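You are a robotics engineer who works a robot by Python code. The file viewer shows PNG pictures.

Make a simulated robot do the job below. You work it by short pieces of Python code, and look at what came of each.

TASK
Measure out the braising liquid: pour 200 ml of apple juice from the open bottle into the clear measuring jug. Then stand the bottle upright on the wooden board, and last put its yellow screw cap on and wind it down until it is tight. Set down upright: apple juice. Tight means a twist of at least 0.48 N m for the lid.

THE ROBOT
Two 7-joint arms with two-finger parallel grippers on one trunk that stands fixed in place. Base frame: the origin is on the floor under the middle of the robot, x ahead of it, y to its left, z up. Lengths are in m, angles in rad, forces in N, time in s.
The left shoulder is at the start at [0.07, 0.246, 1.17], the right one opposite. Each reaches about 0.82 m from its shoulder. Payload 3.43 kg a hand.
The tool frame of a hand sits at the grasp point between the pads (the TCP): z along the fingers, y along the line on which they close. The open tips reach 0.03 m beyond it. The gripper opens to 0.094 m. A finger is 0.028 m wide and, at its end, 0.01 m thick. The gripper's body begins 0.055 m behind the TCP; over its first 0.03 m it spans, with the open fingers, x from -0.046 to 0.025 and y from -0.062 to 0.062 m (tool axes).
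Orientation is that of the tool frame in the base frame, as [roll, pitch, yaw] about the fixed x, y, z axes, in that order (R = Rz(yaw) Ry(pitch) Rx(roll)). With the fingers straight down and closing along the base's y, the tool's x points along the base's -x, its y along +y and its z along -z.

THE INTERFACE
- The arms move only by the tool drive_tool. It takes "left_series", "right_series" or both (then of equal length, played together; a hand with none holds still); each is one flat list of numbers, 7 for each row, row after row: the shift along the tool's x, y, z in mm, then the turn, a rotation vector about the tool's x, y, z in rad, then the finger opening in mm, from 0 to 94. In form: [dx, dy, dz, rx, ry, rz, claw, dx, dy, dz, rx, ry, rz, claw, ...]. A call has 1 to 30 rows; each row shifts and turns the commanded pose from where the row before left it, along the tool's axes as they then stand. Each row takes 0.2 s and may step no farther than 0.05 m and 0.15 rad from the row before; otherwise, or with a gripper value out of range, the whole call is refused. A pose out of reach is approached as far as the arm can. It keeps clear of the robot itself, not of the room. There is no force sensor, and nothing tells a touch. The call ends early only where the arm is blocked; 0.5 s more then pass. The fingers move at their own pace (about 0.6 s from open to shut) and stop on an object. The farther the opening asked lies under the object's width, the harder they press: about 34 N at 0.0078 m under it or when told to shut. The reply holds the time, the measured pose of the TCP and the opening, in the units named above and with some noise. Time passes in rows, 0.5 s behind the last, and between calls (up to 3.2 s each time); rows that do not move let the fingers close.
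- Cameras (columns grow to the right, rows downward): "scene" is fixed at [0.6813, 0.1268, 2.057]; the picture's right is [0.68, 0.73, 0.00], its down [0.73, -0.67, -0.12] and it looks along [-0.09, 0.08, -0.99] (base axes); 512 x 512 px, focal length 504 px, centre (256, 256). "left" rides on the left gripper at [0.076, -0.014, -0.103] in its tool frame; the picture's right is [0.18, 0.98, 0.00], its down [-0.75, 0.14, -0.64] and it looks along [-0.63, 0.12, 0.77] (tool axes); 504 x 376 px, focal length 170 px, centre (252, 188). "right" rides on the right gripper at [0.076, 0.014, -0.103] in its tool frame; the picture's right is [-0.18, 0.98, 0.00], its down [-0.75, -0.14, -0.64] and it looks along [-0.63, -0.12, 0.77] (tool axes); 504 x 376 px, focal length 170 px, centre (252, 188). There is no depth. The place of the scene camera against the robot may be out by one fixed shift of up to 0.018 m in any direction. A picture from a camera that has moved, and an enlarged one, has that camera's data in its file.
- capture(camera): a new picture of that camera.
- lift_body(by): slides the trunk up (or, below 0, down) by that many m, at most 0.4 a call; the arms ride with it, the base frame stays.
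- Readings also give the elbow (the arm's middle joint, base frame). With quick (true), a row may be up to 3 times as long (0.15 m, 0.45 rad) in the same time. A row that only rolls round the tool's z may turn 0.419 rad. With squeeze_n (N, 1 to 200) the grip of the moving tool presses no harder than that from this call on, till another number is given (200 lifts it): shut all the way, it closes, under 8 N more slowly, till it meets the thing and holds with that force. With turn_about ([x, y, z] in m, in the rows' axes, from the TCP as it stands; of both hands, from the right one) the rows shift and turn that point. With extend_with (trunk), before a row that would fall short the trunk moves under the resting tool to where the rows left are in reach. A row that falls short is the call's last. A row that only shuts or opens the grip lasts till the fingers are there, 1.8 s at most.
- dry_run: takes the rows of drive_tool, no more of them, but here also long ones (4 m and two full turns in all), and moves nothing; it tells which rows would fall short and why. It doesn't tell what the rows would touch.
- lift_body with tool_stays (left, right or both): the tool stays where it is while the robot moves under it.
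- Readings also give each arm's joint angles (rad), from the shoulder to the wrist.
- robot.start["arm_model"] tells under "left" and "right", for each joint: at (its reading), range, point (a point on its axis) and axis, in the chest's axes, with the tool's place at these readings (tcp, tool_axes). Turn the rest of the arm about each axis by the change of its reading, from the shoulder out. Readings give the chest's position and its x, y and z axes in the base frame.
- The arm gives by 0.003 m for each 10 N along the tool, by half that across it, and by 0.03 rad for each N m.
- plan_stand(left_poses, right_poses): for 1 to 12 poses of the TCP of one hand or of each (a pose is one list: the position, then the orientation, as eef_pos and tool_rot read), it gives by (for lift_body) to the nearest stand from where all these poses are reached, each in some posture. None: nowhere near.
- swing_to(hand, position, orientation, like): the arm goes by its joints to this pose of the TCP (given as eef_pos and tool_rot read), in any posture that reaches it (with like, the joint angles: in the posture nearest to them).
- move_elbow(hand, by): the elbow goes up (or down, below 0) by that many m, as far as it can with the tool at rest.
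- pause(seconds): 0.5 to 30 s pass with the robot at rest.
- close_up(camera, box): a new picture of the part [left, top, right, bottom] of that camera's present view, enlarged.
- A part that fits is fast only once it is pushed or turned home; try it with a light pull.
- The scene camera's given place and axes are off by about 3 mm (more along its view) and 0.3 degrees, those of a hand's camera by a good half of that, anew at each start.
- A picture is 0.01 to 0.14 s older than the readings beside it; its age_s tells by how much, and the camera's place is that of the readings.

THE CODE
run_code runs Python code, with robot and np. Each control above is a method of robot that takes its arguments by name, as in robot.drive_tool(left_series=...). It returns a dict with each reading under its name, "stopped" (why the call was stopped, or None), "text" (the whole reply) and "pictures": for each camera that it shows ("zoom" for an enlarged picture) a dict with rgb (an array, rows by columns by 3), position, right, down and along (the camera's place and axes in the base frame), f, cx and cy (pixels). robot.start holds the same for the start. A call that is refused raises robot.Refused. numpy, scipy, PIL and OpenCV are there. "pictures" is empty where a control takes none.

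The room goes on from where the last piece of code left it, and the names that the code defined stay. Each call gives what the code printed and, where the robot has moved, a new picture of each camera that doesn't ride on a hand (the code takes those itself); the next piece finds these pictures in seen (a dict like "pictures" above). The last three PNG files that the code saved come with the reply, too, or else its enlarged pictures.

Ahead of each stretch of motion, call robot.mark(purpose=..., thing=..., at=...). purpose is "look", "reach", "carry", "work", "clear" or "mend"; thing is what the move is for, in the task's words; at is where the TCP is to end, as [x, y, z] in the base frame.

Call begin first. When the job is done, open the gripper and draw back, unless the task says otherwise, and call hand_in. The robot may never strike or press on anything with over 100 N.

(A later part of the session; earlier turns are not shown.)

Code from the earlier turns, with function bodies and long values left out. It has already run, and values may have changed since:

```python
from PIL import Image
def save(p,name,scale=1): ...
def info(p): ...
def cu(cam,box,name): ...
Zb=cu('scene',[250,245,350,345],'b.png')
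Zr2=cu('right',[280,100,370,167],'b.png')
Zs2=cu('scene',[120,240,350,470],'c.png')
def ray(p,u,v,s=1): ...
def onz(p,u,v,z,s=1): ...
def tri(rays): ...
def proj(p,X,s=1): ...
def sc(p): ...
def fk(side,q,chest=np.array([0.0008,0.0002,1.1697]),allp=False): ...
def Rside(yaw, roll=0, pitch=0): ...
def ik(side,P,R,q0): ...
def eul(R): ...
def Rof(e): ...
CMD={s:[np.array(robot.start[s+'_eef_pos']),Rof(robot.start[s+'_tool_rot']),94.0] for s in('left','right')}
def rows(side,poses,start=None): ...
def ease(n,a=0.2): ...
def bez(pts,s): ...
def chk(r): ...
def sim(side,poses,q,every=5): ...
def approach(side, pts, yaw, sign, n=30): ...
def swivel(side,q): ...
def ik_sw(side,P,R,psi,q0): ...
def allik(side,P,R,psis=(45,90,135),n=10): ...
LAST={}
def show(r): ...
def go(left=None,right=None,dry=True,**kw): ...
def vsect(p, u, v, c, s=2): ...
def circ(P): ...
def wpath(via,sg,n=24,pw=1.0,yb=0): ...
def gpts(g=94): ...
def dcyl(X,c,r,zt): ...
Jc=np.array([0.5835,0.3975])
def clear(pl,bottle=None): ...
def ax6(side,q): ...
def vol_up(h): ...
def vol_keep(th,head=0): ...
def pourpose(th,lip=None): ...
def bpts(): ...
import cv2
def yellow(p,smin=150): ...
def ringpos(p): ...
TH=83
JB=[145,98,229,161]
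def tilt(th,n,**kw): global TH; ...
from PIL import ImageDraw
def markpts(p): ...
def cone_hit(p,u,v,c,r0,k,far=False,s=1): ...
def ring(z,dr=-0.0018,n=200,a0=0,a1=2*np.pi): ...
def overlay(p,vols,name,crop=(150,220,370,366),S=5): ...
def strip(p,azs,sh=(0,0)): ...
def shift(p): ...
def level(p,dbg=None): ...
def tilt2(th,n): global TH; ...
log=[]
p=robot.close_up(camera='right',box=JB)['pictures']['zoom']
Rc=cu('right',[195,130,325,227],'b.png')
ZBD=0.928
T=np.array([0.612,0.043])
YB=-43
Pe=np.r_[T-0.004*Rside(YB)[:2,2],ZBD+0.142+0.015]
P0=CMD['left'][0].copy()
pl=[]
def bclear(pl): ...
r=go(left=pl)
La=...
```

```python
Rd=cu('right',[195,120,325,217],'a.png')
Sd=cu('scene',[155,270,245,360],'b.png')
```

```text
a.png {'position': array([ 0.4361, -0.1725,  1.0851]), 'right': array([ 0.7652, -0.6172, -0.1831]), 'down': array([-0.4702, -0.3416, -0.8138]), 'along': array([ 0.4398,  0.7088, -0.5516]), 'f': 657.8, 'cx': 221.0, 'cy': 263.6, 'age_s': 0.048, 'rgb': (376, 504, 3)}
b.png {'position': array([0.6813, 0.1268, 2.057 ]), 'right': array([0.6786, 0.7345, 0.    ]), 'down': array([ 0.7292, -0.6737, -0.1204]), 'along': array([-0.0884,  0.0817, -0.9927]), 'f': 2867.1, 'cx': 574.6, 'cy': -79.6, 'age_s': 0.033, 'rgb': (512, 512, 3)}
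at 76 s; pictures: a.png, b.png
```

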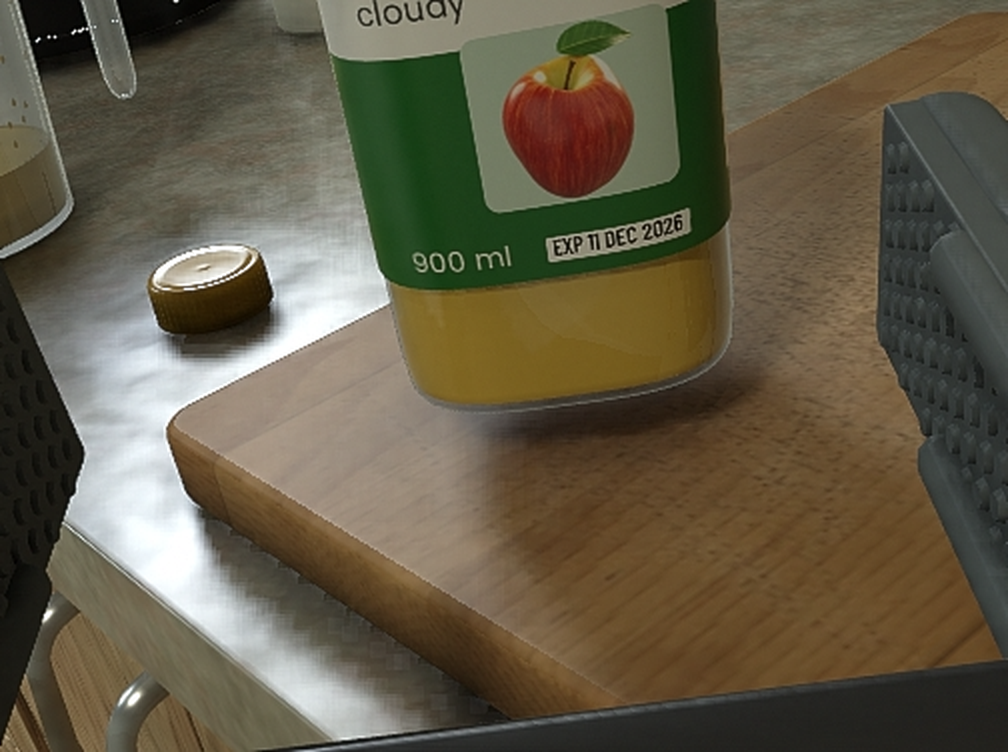

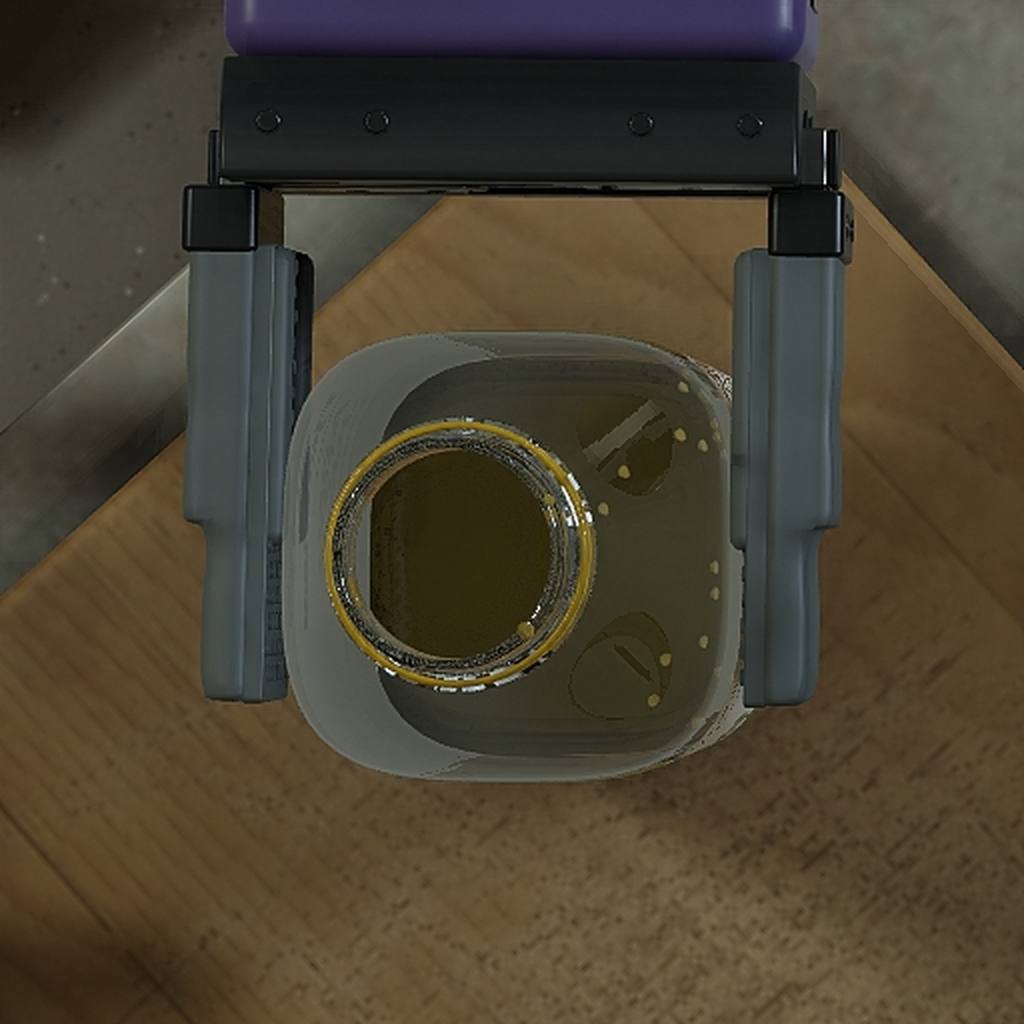

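```python
M,e=tri([ray(La,556,103,2),ray(sc(Sd),461,554,2)]); print('ring',M,e)
Cb=M[:2]; 
for dist in(0.031,0.034,0.037):
    o,d=ray(Rd,590,402,2); n=Rside(47)[:,2]; t=((np.r_[Cb,0]-o)@n-dist)/(d@n); print(dist,o+t*d)
o,d=ray(Rd,590,269,2); t=((np.r_[Cb,0]-o)@n-0.0382)/(d@n); print('label bottom',o+t*d)
print(vsect(Rd,389,282,Cb),vsect(Rd,731,215,Cb),vsect(Rd,415,390,Cb),vsect(Rd,730,350,Cb))
P0=CMD['left'][0].copy(); R_=CMD['left'][1]
robot.mark(purpose='carry',thing='apple juice bottle',at=list(P0-[0,0,0.0125]))
r=go(left=[(P0-np.array([0,0,0.0125])*s,R_,0) for s in ease(6,0.45)])
Rd2=cu('right',[195,120,325,217],'a.png')
La2=robot.capture(camera='left')['pictures']['left']; print(ringpos(La),ringpos(La2))
```

```text
ring [0.6128 0.0415 1.1634] [array([-0.0016, -0.0014,  0.0003]), array([ 0.0016,  0.0014, -0.0003])]
0.031 [0.5955 0.0152 0.9469]
0.034 [0.5936 0.0129 0.9486]
0.037 [0.5916 0.0106 0.9503]
label bottom [0.5934 0.0073 0.9801]
(np.float64(-0.0368), np.float64(0.9702)) (np.float64(0.0394), np.float64(0.9725)) (np.float64(-0.0364), np.float64(0.9425)) (np.float64(0.0373), np.float64(0.9399))
t 77.6 stopped None
left [0.6095 0.0455 1.0746] dP(mm) [ 0.4 -0.2  2.1] dR(tool) [-0.0011 -0.0025 -0.0041] gap 0.0772 q [ 1.14  0.84  1.8   1.89 -0.41  0.3   1.53] elb [0.27 0.44 1.09]
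right [ 0.496  -0.0789  1.0191] dP(mm) [ 0.   1.1 -0.9] dR(tool) [ 0.0029 -0.0069 -0.0002] gap 0.0942 q [ 0.73  1.1   1.92  2.16 -1.62  0.33  2.49] elb [ 0.18 -0.49  1.06]
chest [-0.0013, -0.0003, 1.1717]
a.png {'position': array([ 0.4361, -0.1724,  1.0851]), 'right': array([ 0.7652, -0.6172, -0.183 ]), 'down': array([-0.4702, -0.3417, -0.8138]), 'along': array([ 0.4397,  0.7087, -0.5517]), 'f': 657.8, 'cx': 221.0, 'cy': 263.6, 'age_s': 0.043, 'rgb': (376, 504, 3)}
(array([ 51.71, 278.12]), 994) (array([ 51.72, 278.28]), 988)
at 78 s; pictures: scene, a.png
```

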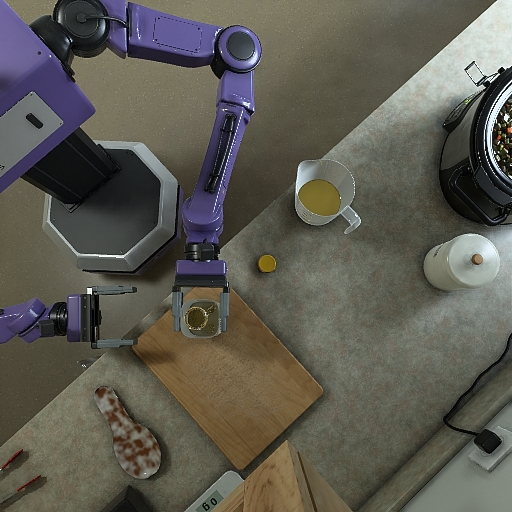

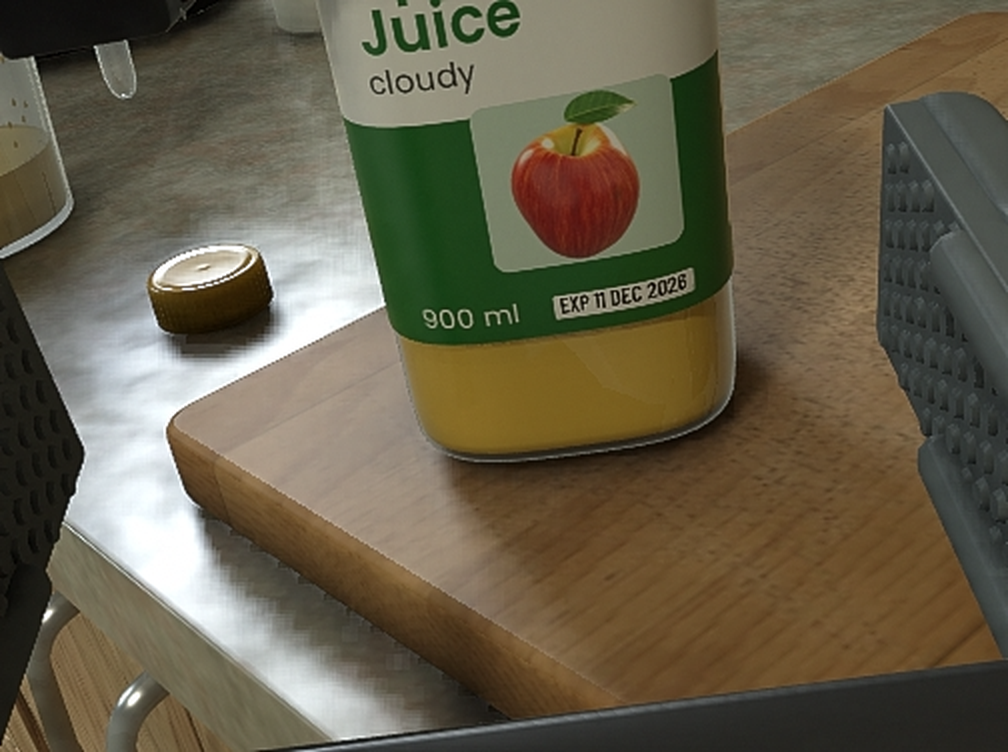

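```python
def Rdown(yaw): return Rside(yaw,0,90)   # camera on the side given by yaw
for nm,P in [('cap',[0.61,0.22,0.941]),('top',[0.612,0.043,1.19-0.08])]:
    for yaw in(0,90,180):
        print(nm,yaw); allik('left',P,Rdown(yaw),psis=(60,100),n=8)
```

```text
cap 0
   60 [ 1.87  0.52  0.95  1.25 -0.74 -1.46 -2.15] [0.33 0.37 1.23]
   60 [1.87 0.52 0.95 1.25 1.56 1.46 0.15] [0.33 0.37 1.23]
   100 [ 1.37  0.61  1.78  1.25  0.74  1.96 -0.02] [0.32 0.39 1.12]
cap 90
   60 [1.87 0.52 0.95 1.25 1.56 1.46 1.72] [0.33 0.37 1.23]
   60 [ 1.87  0.52  0.95  1.25 -0.74 -1.46 -0.58] [0.33 0.37 1.23]
   100 [1.37 0.61 1.78 1.25 0.74 1.96 1.55] [0.32 0.39 1.12]
   100 [ 1.37  0.61  1.78  1.25 -1.12 -1.96 -0.31] [0.32 0.39 1.12]
cap 180
   60 [ 1.87  0.52  0.95  1.25 -0.74 -1.46  0.99] [0.33 0.37 1.23]
   60 [ 1.87  0.52  0.95  1.25  1.56  1.46 -2.99] [0.33 0.37 1.23]
   100 [ 1.37  0.61  1.78  1.25 -1.12 -1.96  1.26] [0.32 0.39 1.12]
top 0
   60 [2.   0.07 1.16 0.85 1.51 1.93 0.07] [0.34 0.24 1.28]
   60 [ 2.    0.07  1.16  0.85 -0.38 -1.93 -1.82] [0.34 0.24 1.28]
   100 [ 1.69  0.09  1.81  0.85  0.63  2.33 -0.1 ] [0.36 0.25 1.21]
   100 [ 1.69  0.09  1.81  0.85 -0.78 -2.33 -1.51] [0.36 0.25 1.21]
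top 90
   60 [2.   0.07 1.16 0.85 1.51 1.93 1.64] [0.34 0.24 1.28]
   60 [ 2.    0.07  1.16  0.85 -0.38 -1.93 -0.24] [0.34 0.24 1.28]
   100 [1.69 0.1  1.81 0.85 0.63 2.33 1.47] [0.36 0.25 1.21]
   100 [ 1.69  0.1   1.81  0.85 -0.78 -2.33  0.06] [0.36 0.25 1.21]
top 180
   60 [ 2.    0.07  1.16  0.85 -0.38 -1.93  1.33] [0.34 0.24 1.28]
   100 [ 1.69  0.1   1.81  0.86 -0.78 -2.33  1.63] [0.36 0.25 1.21]
at 78 s; pictures: none, as the robot has not moved
```

```python
P0=CMD['left'][0]-np.array([0,0,0.001]); R_=CMD['left'][1]; zt=R_[:,2]
p1=[(P0,R_,0),(P0,R_,0),(P0,R_,94)]
CAP=np.array([0.6102,0.2202]); Pc=np.r_[CAP,0.975]
p2=[]
for s in ease(27,0.15):
    b=np.clip((s-0.2)/0.8,0,1); c=np.clip((s-0.25)/0.7,0,1); c=c*c*(3-2*c)*0.4+c*0.6
    P=bez([P0,P0-0.17*zt,[0.50,0.22,1.08],[0.61,0.225,1.05],Pc],s)
    p2.append((P,Rside(YB+(10-YB)*(1-(1-b)**1.6),0,90*c),94 if s<0.5 else 62))
print(chk(rows('left',p2,start=[P0,R_])),clear(p2[5:],T))
print(np.array([R_.T@(p[0]-P0)*1000 for p in p2[:9]]).round(0).tolist())
print([clear([p],T)[:2].tolist() for p in p2[4::2]])
sim('left',p2,LAST['left_joint angles'],3)
print(robot.dry_run(left_series=rows('left',p1+p2))['text'])
```

```text
(27, np.float64(22.1), np.float64(0.129)) [0.054 0.034 0.035 0.092]
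[[0.0, -0.0, -4.0], [0.0, -0.0, -14.0], [0.0, -1.0, -31.0], [0.0, -2.0, -52.0], [0.0, -5.0, -74.0], [1.0, -9.0, -93.0], [1.0, -14.0, -109.0], [0.0, -19.0, -123.0], [-0.0, -26.0, -134.0]]
[[0.119, 0.021], [0.107, 0.045], [0.11, 0.057], [0.102, 0.058], [0.088, 0.059], [0.089, 0.074], [0.077, 0.08], [0.064, 0.072], [0.055, 0.072], [0.056, 0.074], [0.058, 0.07], [0.058, 0.069]]
2 [ 1.08  0.94  1.84  1.98 -0.44  0.29  1.55] 0.0 elbow [0.245 0.464 1.085]
5 [ 0.9   1.15  1.99  2.15 -0.53  0.23  1.66] 0.0 elbow [0.19  0.5   1.091]
8 [ 0.96  1.31  1.93  2.31 -0.35  0.48  1.44] 0.0 elbow [0.161 0.518 1.119]
11 [1.18 1.31 1.85 2.36 0.16 0.87 0.94] 0.0 elbow [0.167 0.519 1.139]
14 [1.36 1.17 1.83 2.22 0.46 1.32 0.63] 0.0 elbow [0.209 0.502 1.148]
17 [1.48 0.97 1.77 1.93 0.65 1.66 0.43] 0.0 elbow [0.257 0.47  1.16 ]
20 [1.54 0.78 1.71 1.57 0.78 1.88 0.27] 0.0 elbow [0.297 0.43  1.167]
23 [1.53 0.63 1.66 1.27 0.87 1.99 0.14] 0.0 elbow [0.321 0.394 1.163]
26 [1.51 0.63 1.66 1.26 0.87 1.96 0.16] 0.0 elbow [0.322 0.392 1.156]
every row is in reach
at 78 s; pictures: scene
```

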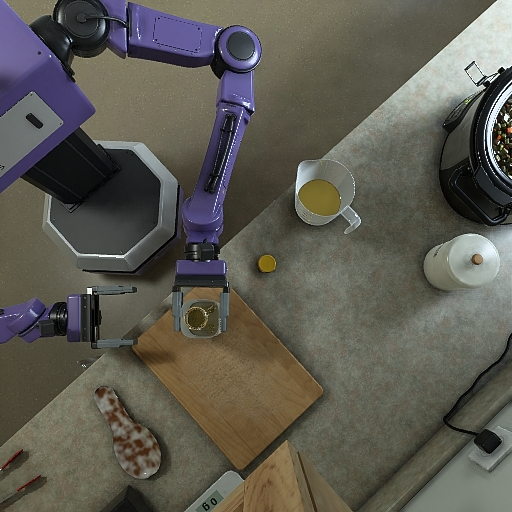

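```python
robot.mark(purpose='clear',thing='apple juice bottle',at=list(P0))
r=go(left=p1)
Rd3=cu('right',[195,120,325,217],'a.png')
a=cv2.cvtColor(Rd2['rgb'].astype(np.uint8),cv2.COLOR_RGB2GRAY)[30:170,200:360].astype(np.float32); b=cv2.cvtColor(Rd3['rgb'].astype(np.uint8),cv2.COLOR_RGB2GRAY)[30:170,200:360].astype(np.float32)
sh=cv2.phaseCorrelate(a,b)[0]; print('label shift px',sh)
if r and r['left_finger_gap']>0.092 and np.hypot(*sh)<10:
    robot.mark(purpose='reach',thing='yellow screw cap',at=[CAP[0],CAP[1],0.942])
    r=go(left=p2)
    L3=robot.capture(camera='left')['pictures']['left']; save(L3,'b.png',2)
    L3z=cu('left',[185,90,310,183],'c.png')
```

```text
t 78.4 stopped None
left [0.6091 0.0455 1.0728] dP(mm) [ 0.  -0.2  1.3] dR(tool) [ 0.0001 -0.0034  0.0034] gap 0.0938 q [ 1.14  0.84  1.8   1.88 -0.42  0.3   1.53] elb [0.27 0.45 1.09]
right [ 0.496  -0.079   1.0191] dP(mm) [ 0.   1.  -0.9] dR(tool) [-0.0011 -0.0049 -0.0004] gap 0.0942 q [ 0.73  1.1   1.92  2.16 -1.62  0.33  2.49] elb [ 0.18 -0.49  1.06]
chest [-0.0013, -0.0004, 1.1717]
a.png {'position': array([ 0.4358, -0.1736,  1.0848]), 'right': array([ 0.7642, -0.6185, -0.1828]), 'down': array([-0.4704, -0.3407, -0.814 ]), 'along': array([ 0.4411,  0.7082, -0.5513]), 'f': 657.8, 'cx': 221.0, 'cy': 263.6, 'age_s': 0.023, 'rgb': (376, 504, 3)}
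label shift px (1.5113175864893122, 13.586855383958792)
at 79 s; pictures: scene, a.png
```

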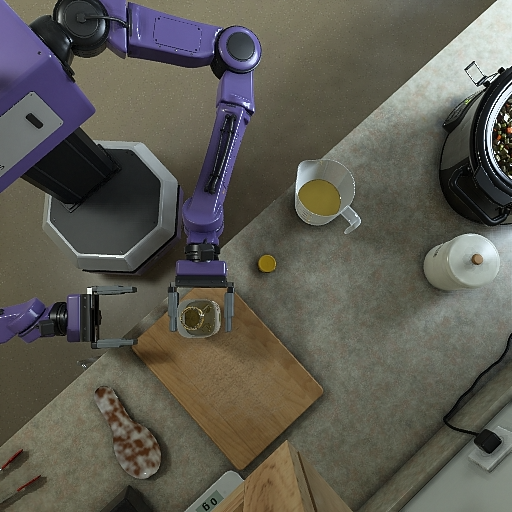

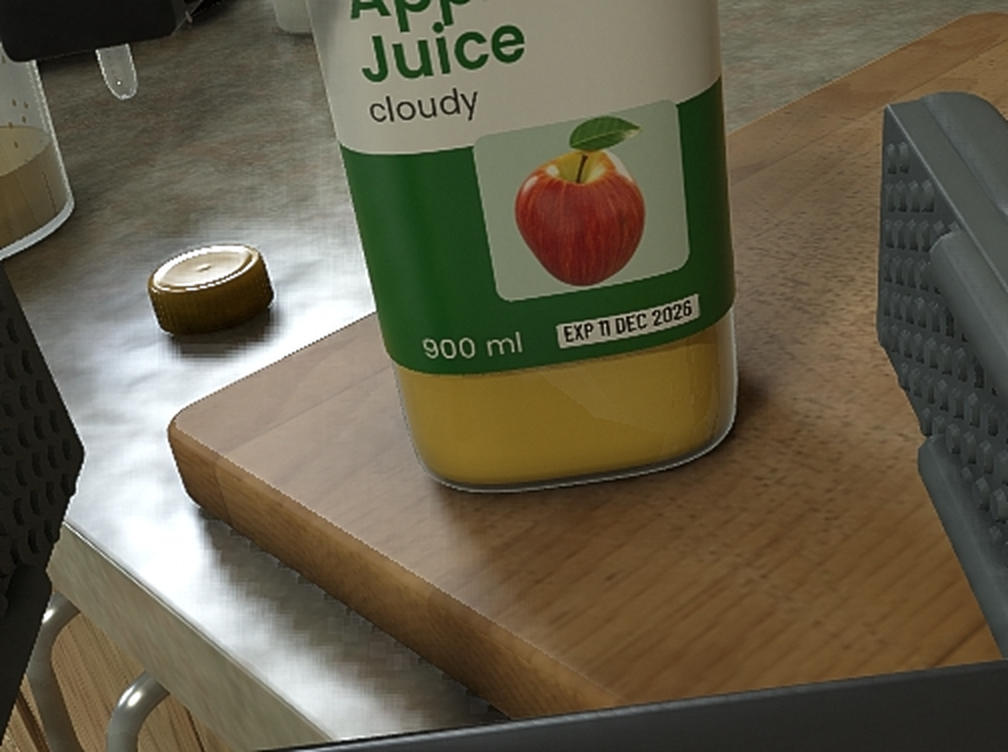

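```python
Sd=cu('scene',[155,270,245,360],'a.png')
La=robot.capture(camera='left')['pictures']['left']; save(La,'b.png',2); print(ringpos(La))
```

```text
a.png {'position': array([0.6813, 0.1268, 2.057 ]), 'right': array([0.6786, 0.7345, 0.    ]), 'down': array([ 0.7292, -0.6737, -0.1204]), 'along': array([-0.0884,  0.0817, -0.9927]), 'f': 2867.1, 'cx': 574.6, 'cy': -79.6, 'age_s': 0.041, 'rgb': (512, 512, 3)}
(array([ 59.89, 291.18]), 937)
at 79 s; pictures: a.png, b.png
```

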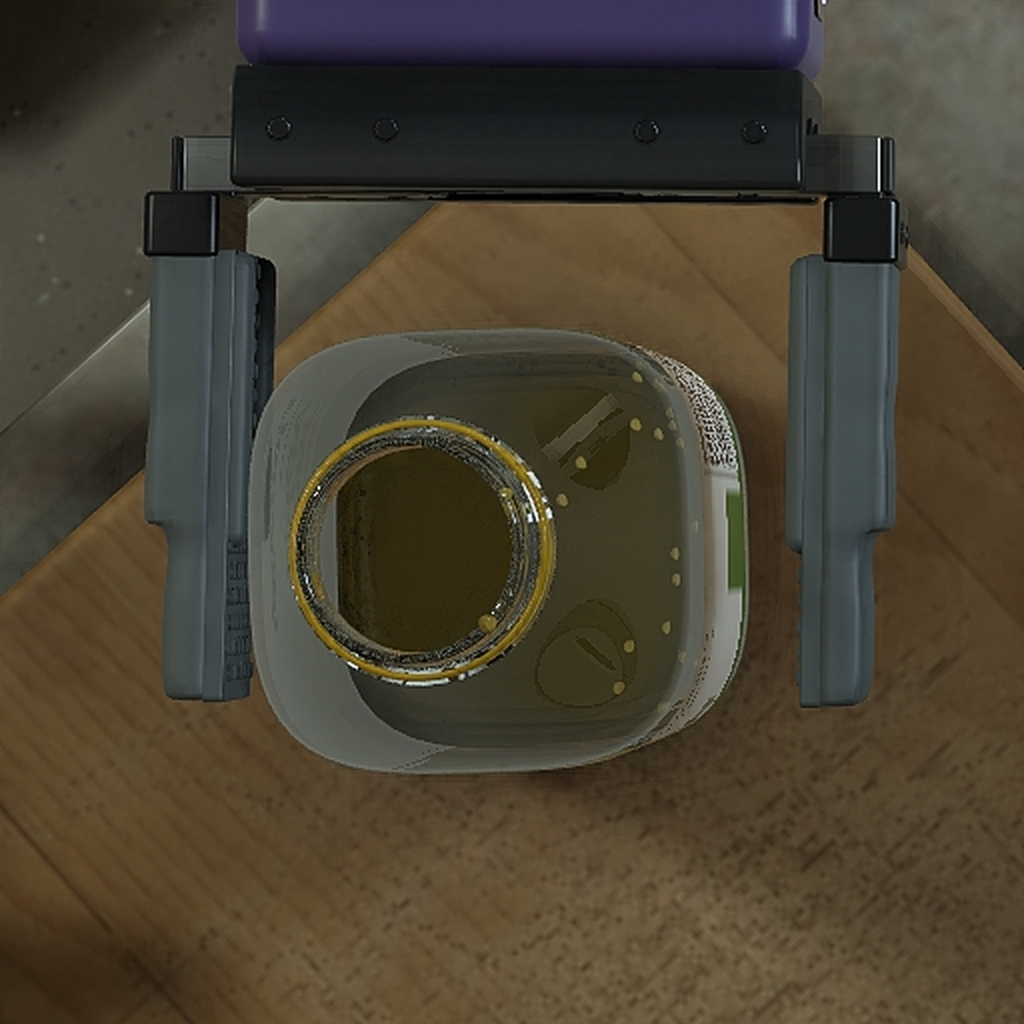

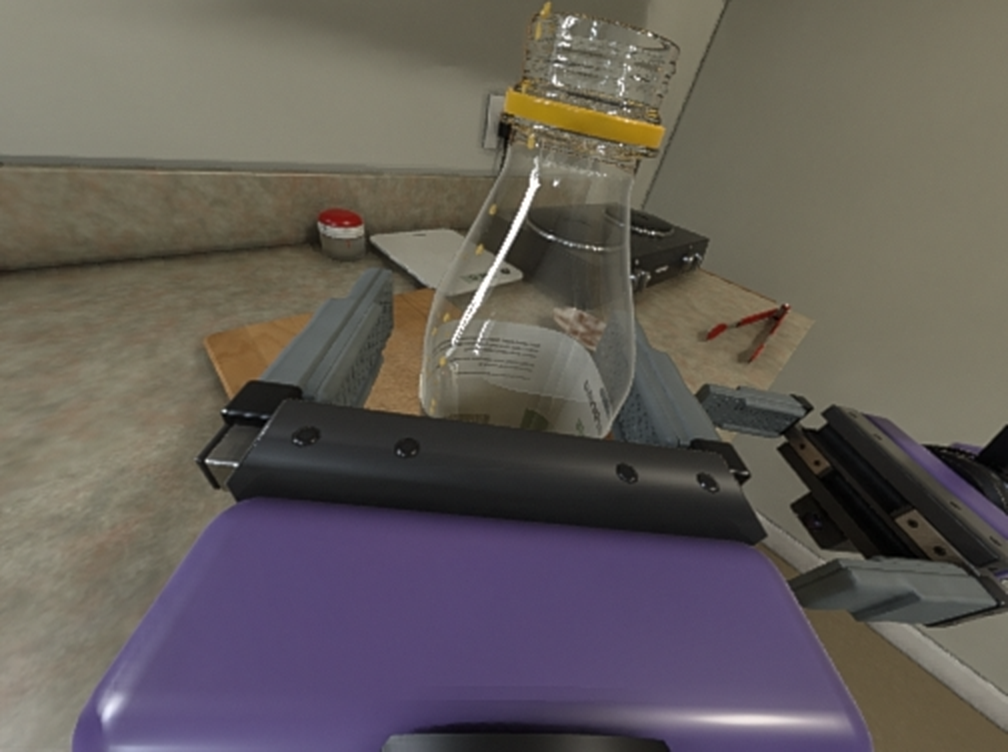

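```python
M,e=tri([ray(La,585,119,2),ray(sc(Sd),422,550,2)]); print('ring',M,e)
Pm=np.array(LAST['left_eef_pos']);Rm=Rof(LAST['left_tool_rot']); print('in tool',Rm.T@(M-Pm))
def sq(c,z,hw,yaw,n=3.2):
    a=np.linspace(0,2*np.pi,90); x=np.sign(np.cos(a))*np.abs(np.cos(a))**(2/n)*hw; y=np.sign(np.sin(a))*np.abs(np.sin(a))**(2/n)*hw
    cs,sn=np.cos(np.radians(yaw)),np.sin(np.radians(yaw)); return np.c_[c[0]+cs*x-sn*y,c[1]+sn*x+cs*y,np.full(90,z)]
def draw(p,curves,name,S=2):
    im=Image.fromarray(p['rgb'].astype(np.uint8)); im=im.resize((im.width*S,im.height*S),Image.LANCZOS); d=ImageDraw.Draw(im)
    for X,col in curves:
        for x,y in proj(p,X,S): d.ellipse([x-1.3,y-1.3,x+1.3,y+1.3],fill=col)
    im.save(name)
c=onz(sc(Sd),422,550,1.149,2)[:2]; print(c)
draw(sc(Sd),[(sq(c,0.930+0.145,0.038,-43.5),'red'),(sq(c,0.930+0.028,0.038,-43.5),'cyan')],'a.png')
draw(sc(Zb),[(sq(onz(sc(Zb),566,748,1.128,2)[:2],0.909+0.145,0.038,15),'red'),(sq(onz(sc(Zb),566,748,1.128,2)[:2],0.909+0.028,0.038,15),'cyan')],'b.png')
Rfull=robot.capture(camera='right')['pictures']['right']
draw(Rfull,[(sq(c,0.930+h,0.038,-43.5),'red') for h in(0.028,0.135)],'c.png',3)
```

```text
ring [0.6064 0.0355 1.1493] [array([-0.001 , -0.0007,  0.0002]), array([ 0.001 ,  0.0007, -0.0002])]
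in tool [0.0765 0.0089 0.0046]
[0.6054 0.0347]
at 79 s; pictures: a.png, b.png, c.png
```

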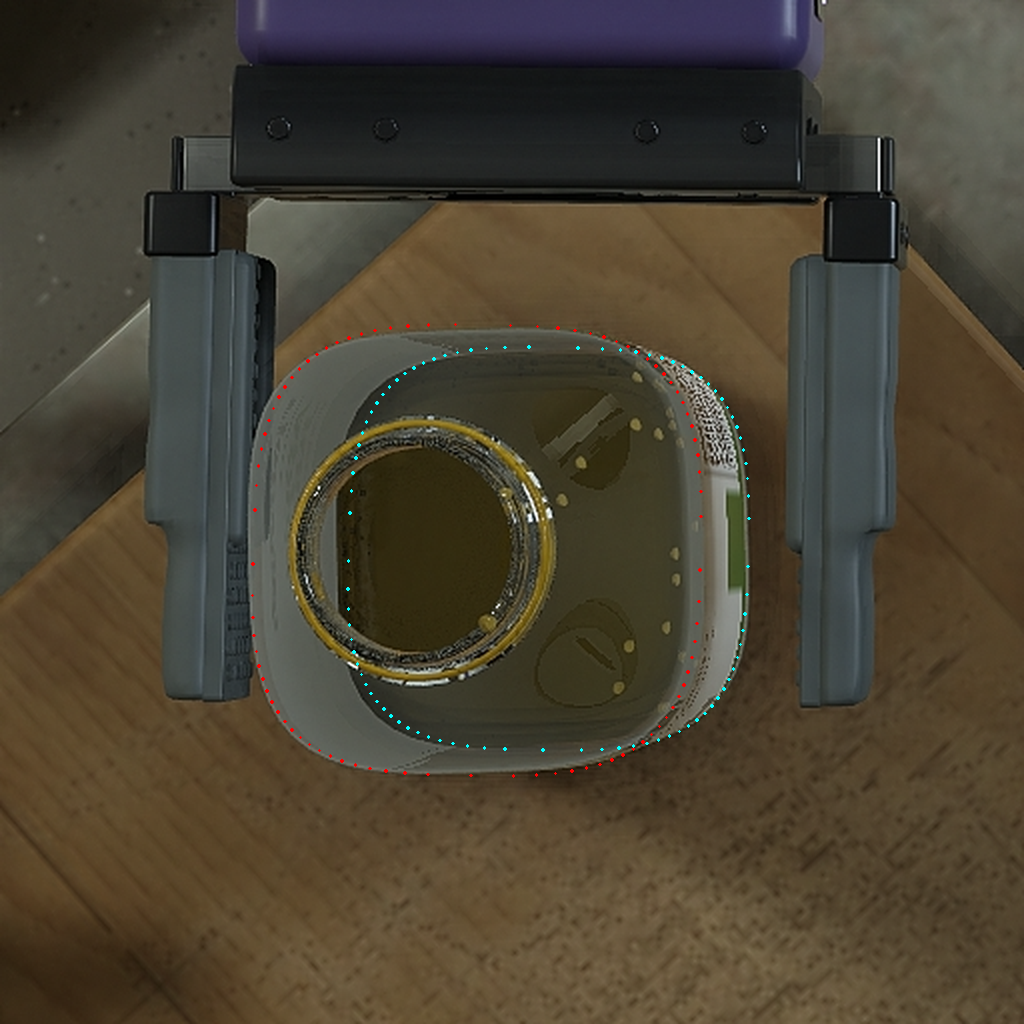

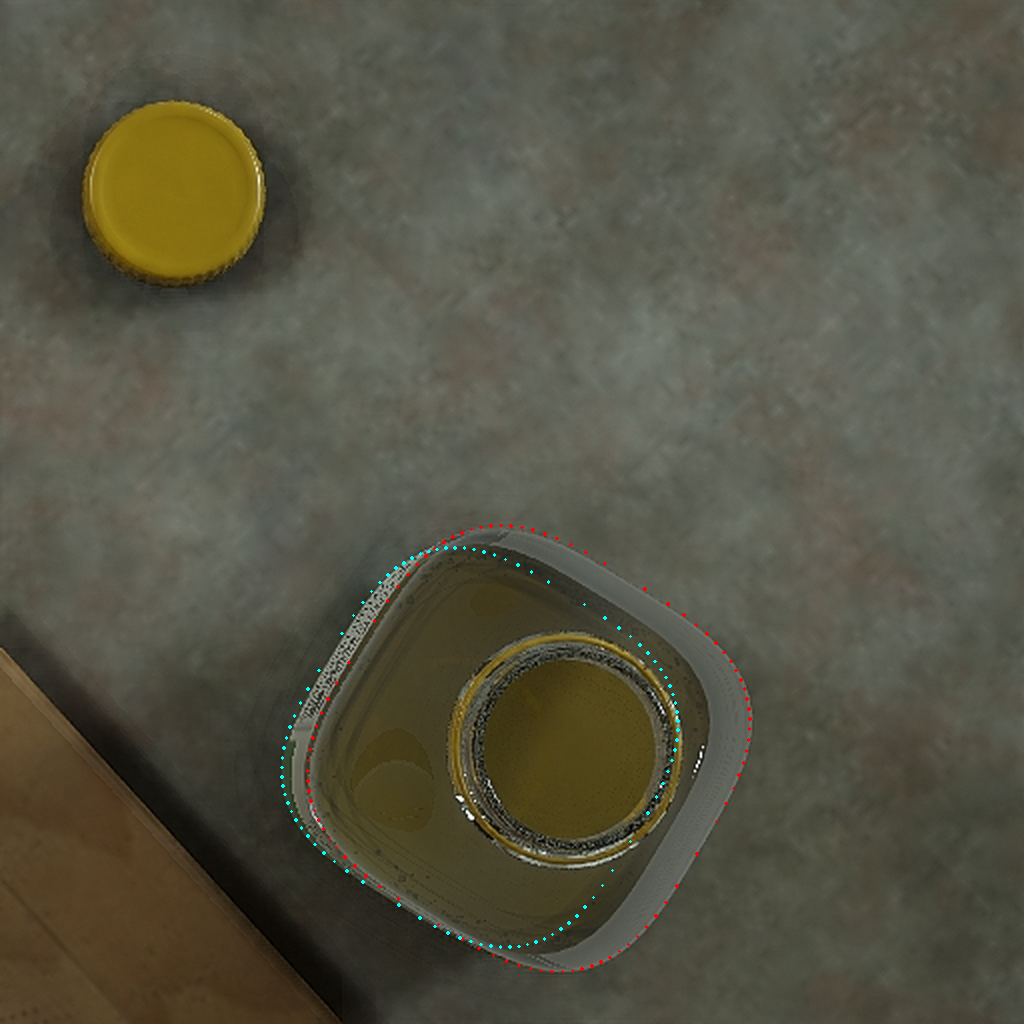

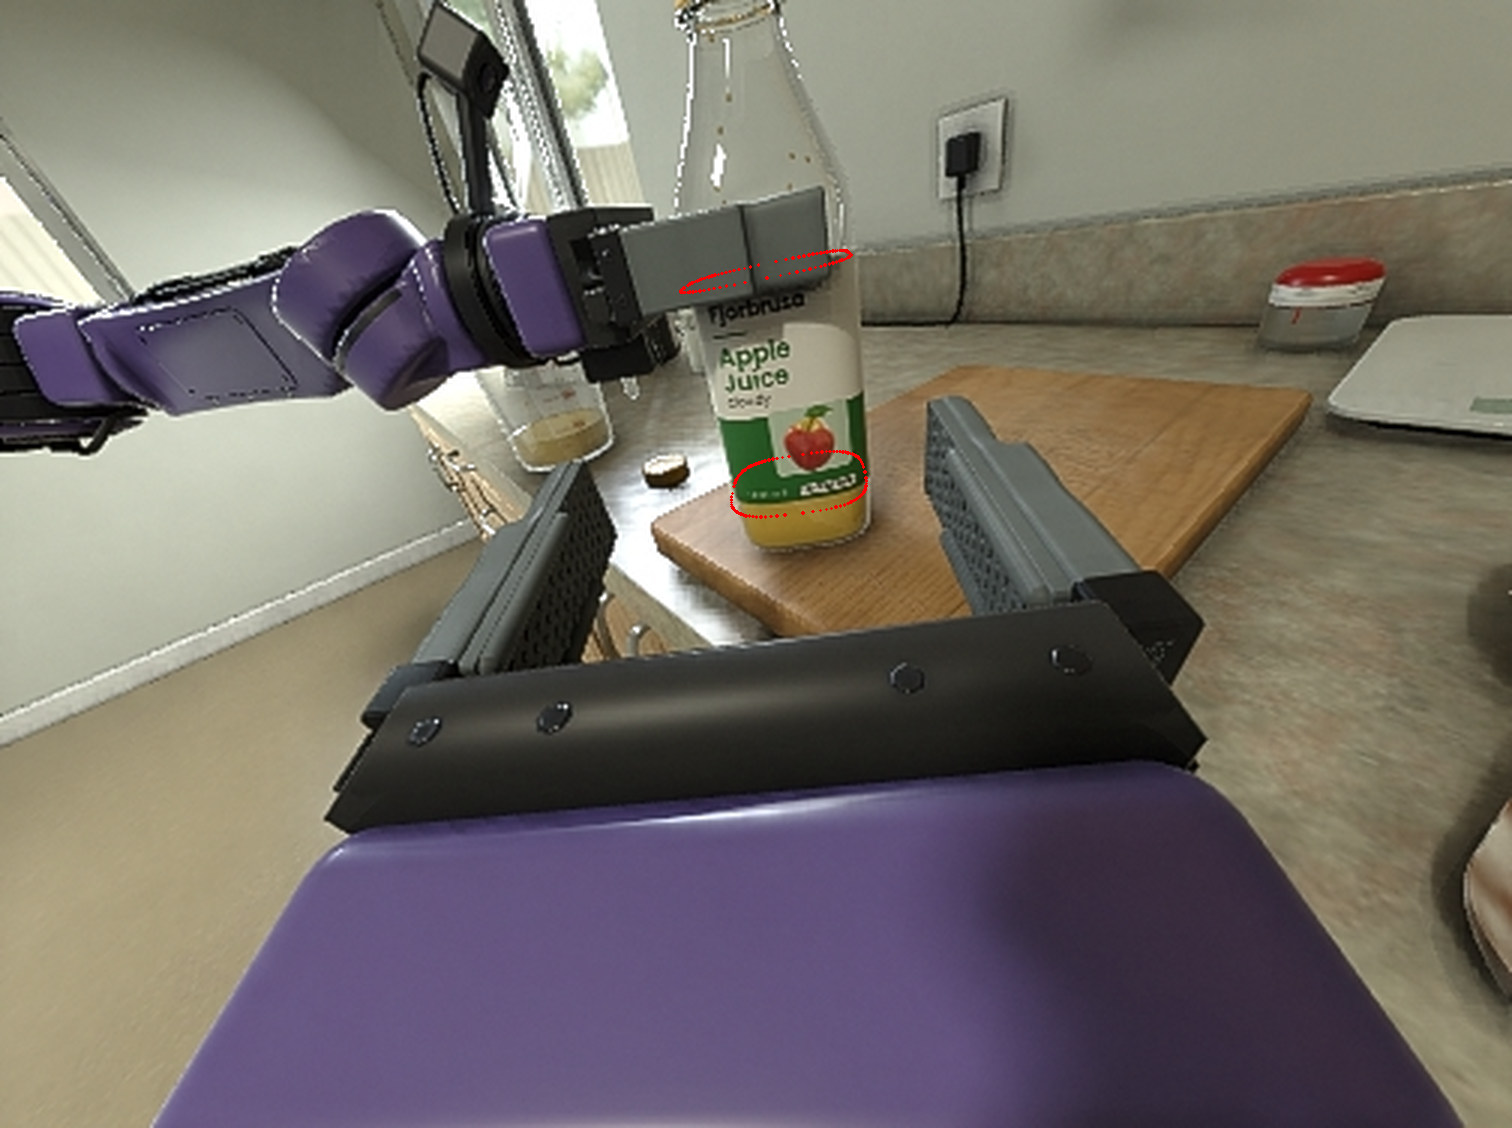

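```python
T=np.array([0.6058,0.0351]); yt=R_[:,1]; p2=[]
for i,s in enumerate(ease(28,0.15)):
    b=np.clip((s-0.2)/0.8,0,1); c=np.clip((s-0.25)/0.7,0,1); c=c*c*(3-2*c)*0.4+c*0.6
    P=bez([P0,P0-0.17*zt,[0.50,0.22,1.08],[0.61,0.225,1.05],Pc],s)+yt*np.interp(i,[0,1,3,5,16],[0.005,0.0075,0.009,0.011,0])
    p2.append((P,Rside(YB+(10-YB)*(1-(1-b)**1.6),0,90*c),94 if s<0.5 else 62))
print(chk(rows('left',p2)),np.array([R_.T@(p[0]-P0)*1000 for p in p2[:8]]).round(0).tolist())
robot.mark(purpose='reach',thing='yellow screw cap',at=[CAP[0],CAP[1],0.942])
r=go(left=p2)
L3=robot.capture(camera='left')['pictures']['left']; save(L3,'a.png',2)
L3z=cu('left',[185,90,310,183],'b.png')
R3z=cu('right',[180,110,264,173],'c.png')
```

```text
(28, np.float64(21.5), np.float64(0.125)) [[0.0, 5.0, -3.0], [0.0, 7.0, -13.0], [0.0, 8.0, -29.0], [0.0, 7.0, -49.0], [0.0, 5.0, -71.0], [1.0, 3.0, -89.0], [1.0, -2.0, -106.0], [0.0, -9.0, -119.0]]
t 84.7 stopped None
left [0.6104 0.2201 0.9756] dP(mm) [ 0.2 -0.1  0.6] dR(tool) [-0.0026 -0.005  -0.0035] gap 0.0622 q [1.54 0.63 1.61 1.25 0.92 1.93 0.18] elb [0.32 0.39 1.16]
right [ 0.4958 -0.079   1.0192] dP(mm) [-0.2  1.  -0.8] dR(tool) [-0.     -0.0049 -0.0006] gap 0.0942 q [ 0.73  1.1   1.92  2.16 -1.61  0.33  2.49] elb [ 0.18 -0.49  1.06]
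chest [-0.0003, -0.0009, 1.1706]
b.png {'position': array([0.682 , 0.2471, 1.0787]), 'right': array([ 0.3563, -0.9344, -0.0011]), 'down': array([-0.7144, -0.2732,  0.6443]), 'along': array([-0.6023, -0.2288, -0.7648]), 'f': 684.2, 'cx': 270.1, 'cy': 395.6, 'age_s': 0.027, 'rgb': (376, 504, 3)}
c.png {'position': array([ 0.4359, -0.1736,  1.0847]), 'right': array([ 0.7642, -0.6185, -0.1829]), 'down': array([-0.4705, -0.3407, -0.8139]), 'along': array([ 0.4411,  0.7081, -0.5514]), 'f': 1012.8, 'cx': 431.0, 'cy': 465.5, 'age_s': 0.022, 'rgb': (376, 504, 3)}
at 85 s; pictures: scene, a.png, b.png, c.png
```

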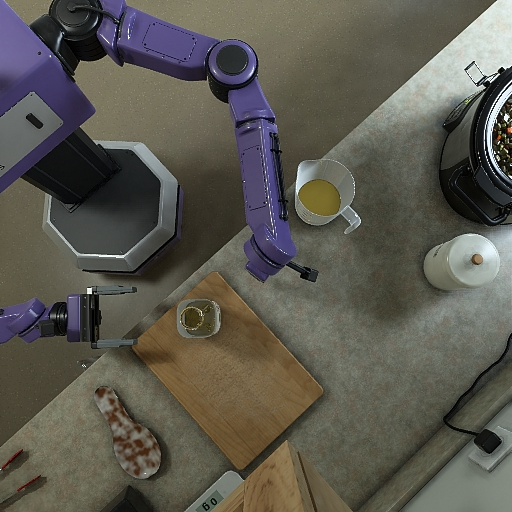

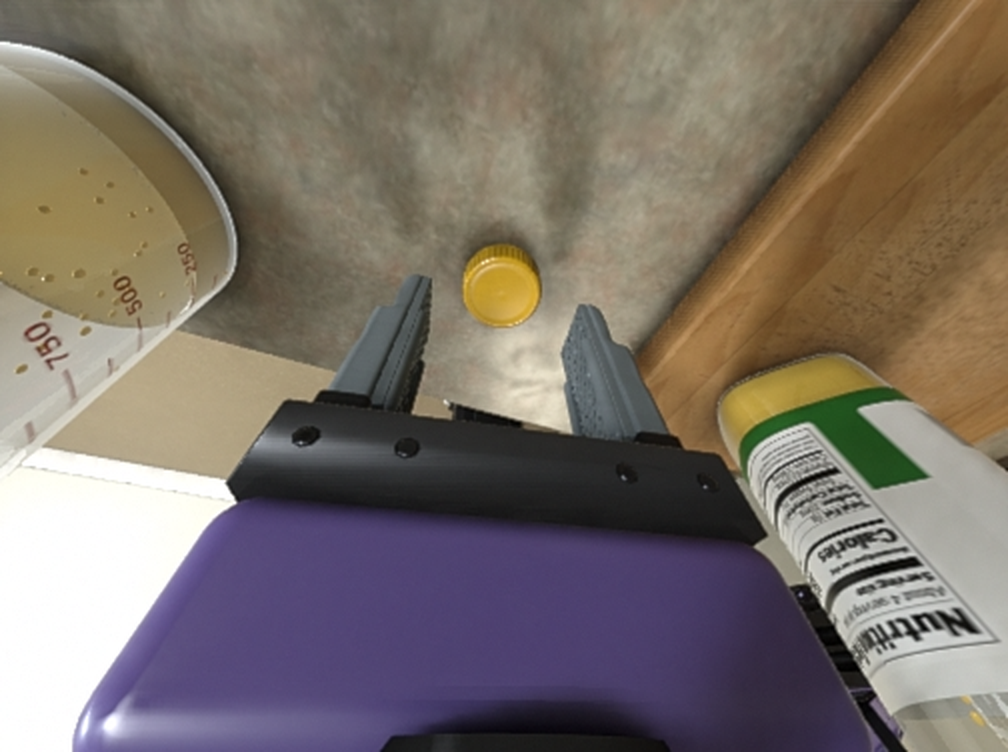

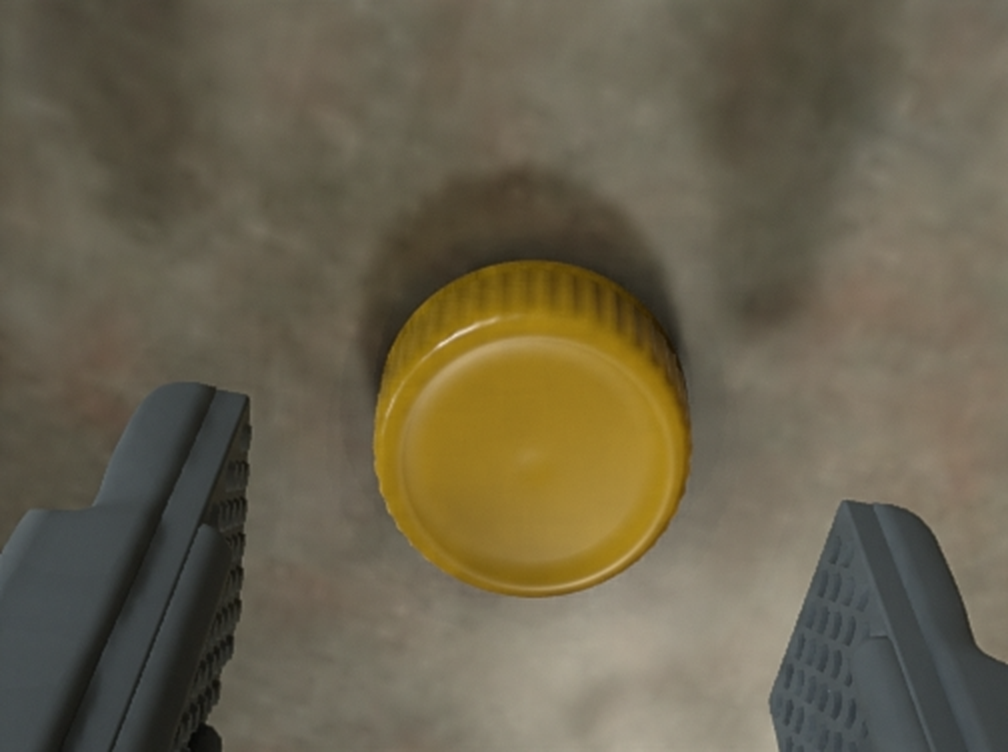

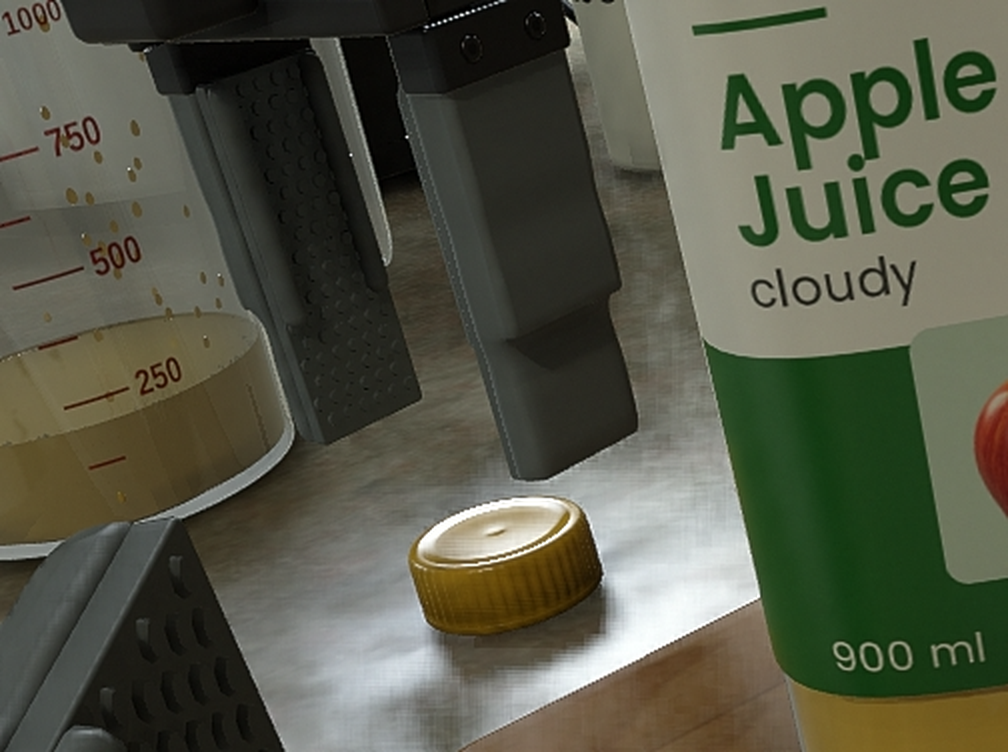

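```python
Pm=np.array(LAST['left_eef_pos']);Rm=Rof(LAST['left_tool_rot'])
tl=lambda X:(Rm.T@(X-Pm)*1000).round(1)
X,e=tri([ray(L3z,531,459,2),ray(R3z,497,531,2)]); print('cap',X,tl(X),e)
X,e=tri([ray(L3z,249,395,2),ray(R3z,422,399,2)]); print('tip +x,-y',X,tl(X),e)
X,e=tri([ray(L3z,770,703,2),ray(R3z,513,477,2)]); print('tip -x,+y',X,tl(X),e)
for c in([14,-31.1,30],[14,31.1,30],[-14,31.1,30],[-14,-31.1,30]):
    W=Pm+Rm@np.array(c)/1000; print(c,proj(L3z,W,2).round(),proj(R3z,W,2).round())
print(vsect(R3z,497,531,CAP),vsect(R3z,409,558,CAP),vsect(R3z,425,620,CAP),vsect(R3z,588,515,CAP),vsect(R3z,603,576,CAP))
```

```text
cap [0.6113 0.2208 0.926 ] [ 1.3 -0.7 49.6] [array([ 0.0007, -0.0004, -0.0002]), array([-0.0007,  0.0004,  0.0002])]
tip +x,-y [0.6181 0.2535 0.9485] [ 13.6 -31.6  27. ] [array([ 0.0005, -0.0003, -0.0002]), array([-0.0005,  0.0003,  0.0002])]
tip -x,+y [0.6029 0.1873 0.9485] [-13.1  30.9  27.3] [array([ 0.0008, -0.0005, -0.0003]), array([-0.0008,  0.0005,  0.0003])]
[14, -31.1, 30] [264. 376.] [426. 411.]
[14, 31.1, 30] [850. 480.] [609. 438.]
[-14, 31.1, 30] [773. 690.] [509. 492.]
[-14, -31.1, 30] [249. 607.] [328. 459.]
(np.float64(0.0015), np.float64(0.9261)) (np.float64(-0.0184), np.float64(0.9258)) (np.float64(-0.0194), np.float64(0.9112)) (np.float64(0.0216), np.float64(0.9245)) (np.float64(0.0212), np.float64(0.9098))
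at 85 s; pictures: none, as the robot has not moved
```

```python
P0=CMD['left'][0].copy(); R_=CMD['left'][1]
G=P0+R_@np.array([0.0007,-0.0003,0.0338])
robot.mark(purpose='reach',thing='yellow screw cap',at=list(G))
pl=[(P0+(G-P0)*s,R_,62-10*s) for s in ease(6,0.4)]+[(G,R_,52),(G,R_,0),(G,R_,0)]
r=go(left=pl)
L4z=cu('left',[195,120,305,202],'a.png')
R4z=cu('right',[180,120,264,183],'b.png')
```

```text
t 87.3 stopped None
left [0.6103 0.2213 0.9423] dP(mm) [-0.5  0.7  1.1] dR(tool) [-0.0006 -0.004  -0.0055] gap 0.0392 q [1.47 0.62 1.63 1.25 0.9  1.87 0.2 ] elb [0.32 0.39 1.14]
right [ 0.4954 -0.0793  1.0187] dP(mm) [-0.6  0.7 -1.3] dR(tool) [-0.     -0.0049 -0.0006] gap 0.0942 q [ 0.73  1.1   1.93  2.16 -1.59  0.32  2.48] elb [ 0.18 -0.49  1.06]
chest [0.0, -0.0001, 1.1679]
a.png {'position': array([0.6827, 0.2484, 1.0451]), 'right': array([ 0.3564, -0.9343, -0.0022]), 'down': array([-0.7138, -0.2739,  0.6446]), 'along': array([-0.6029, -0.2283, -0.7646]), 'f': 777.6, 'cx': 261.2, 'cy': 311.7, 'age_s': 0.036, 'rgb': (376, 504, 3)}
b.png {'position': array([ 0.4358, -0.1736,  1.0848]), 'right': array([ 0.7643, -0.6184, -0.1829]), 'down': array([-0.4704, -0.3407, -0.814 ]), 'along': array([ 0.4411,  0.7082, -0.5513]), 'f': 1012.8, 'cx': 431.0, 'cy': 405.8, 'age_s': 0.031, 'rgb': (376, 504, 3)}
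at 87 s; pictures: scene, a.png, b.png
```

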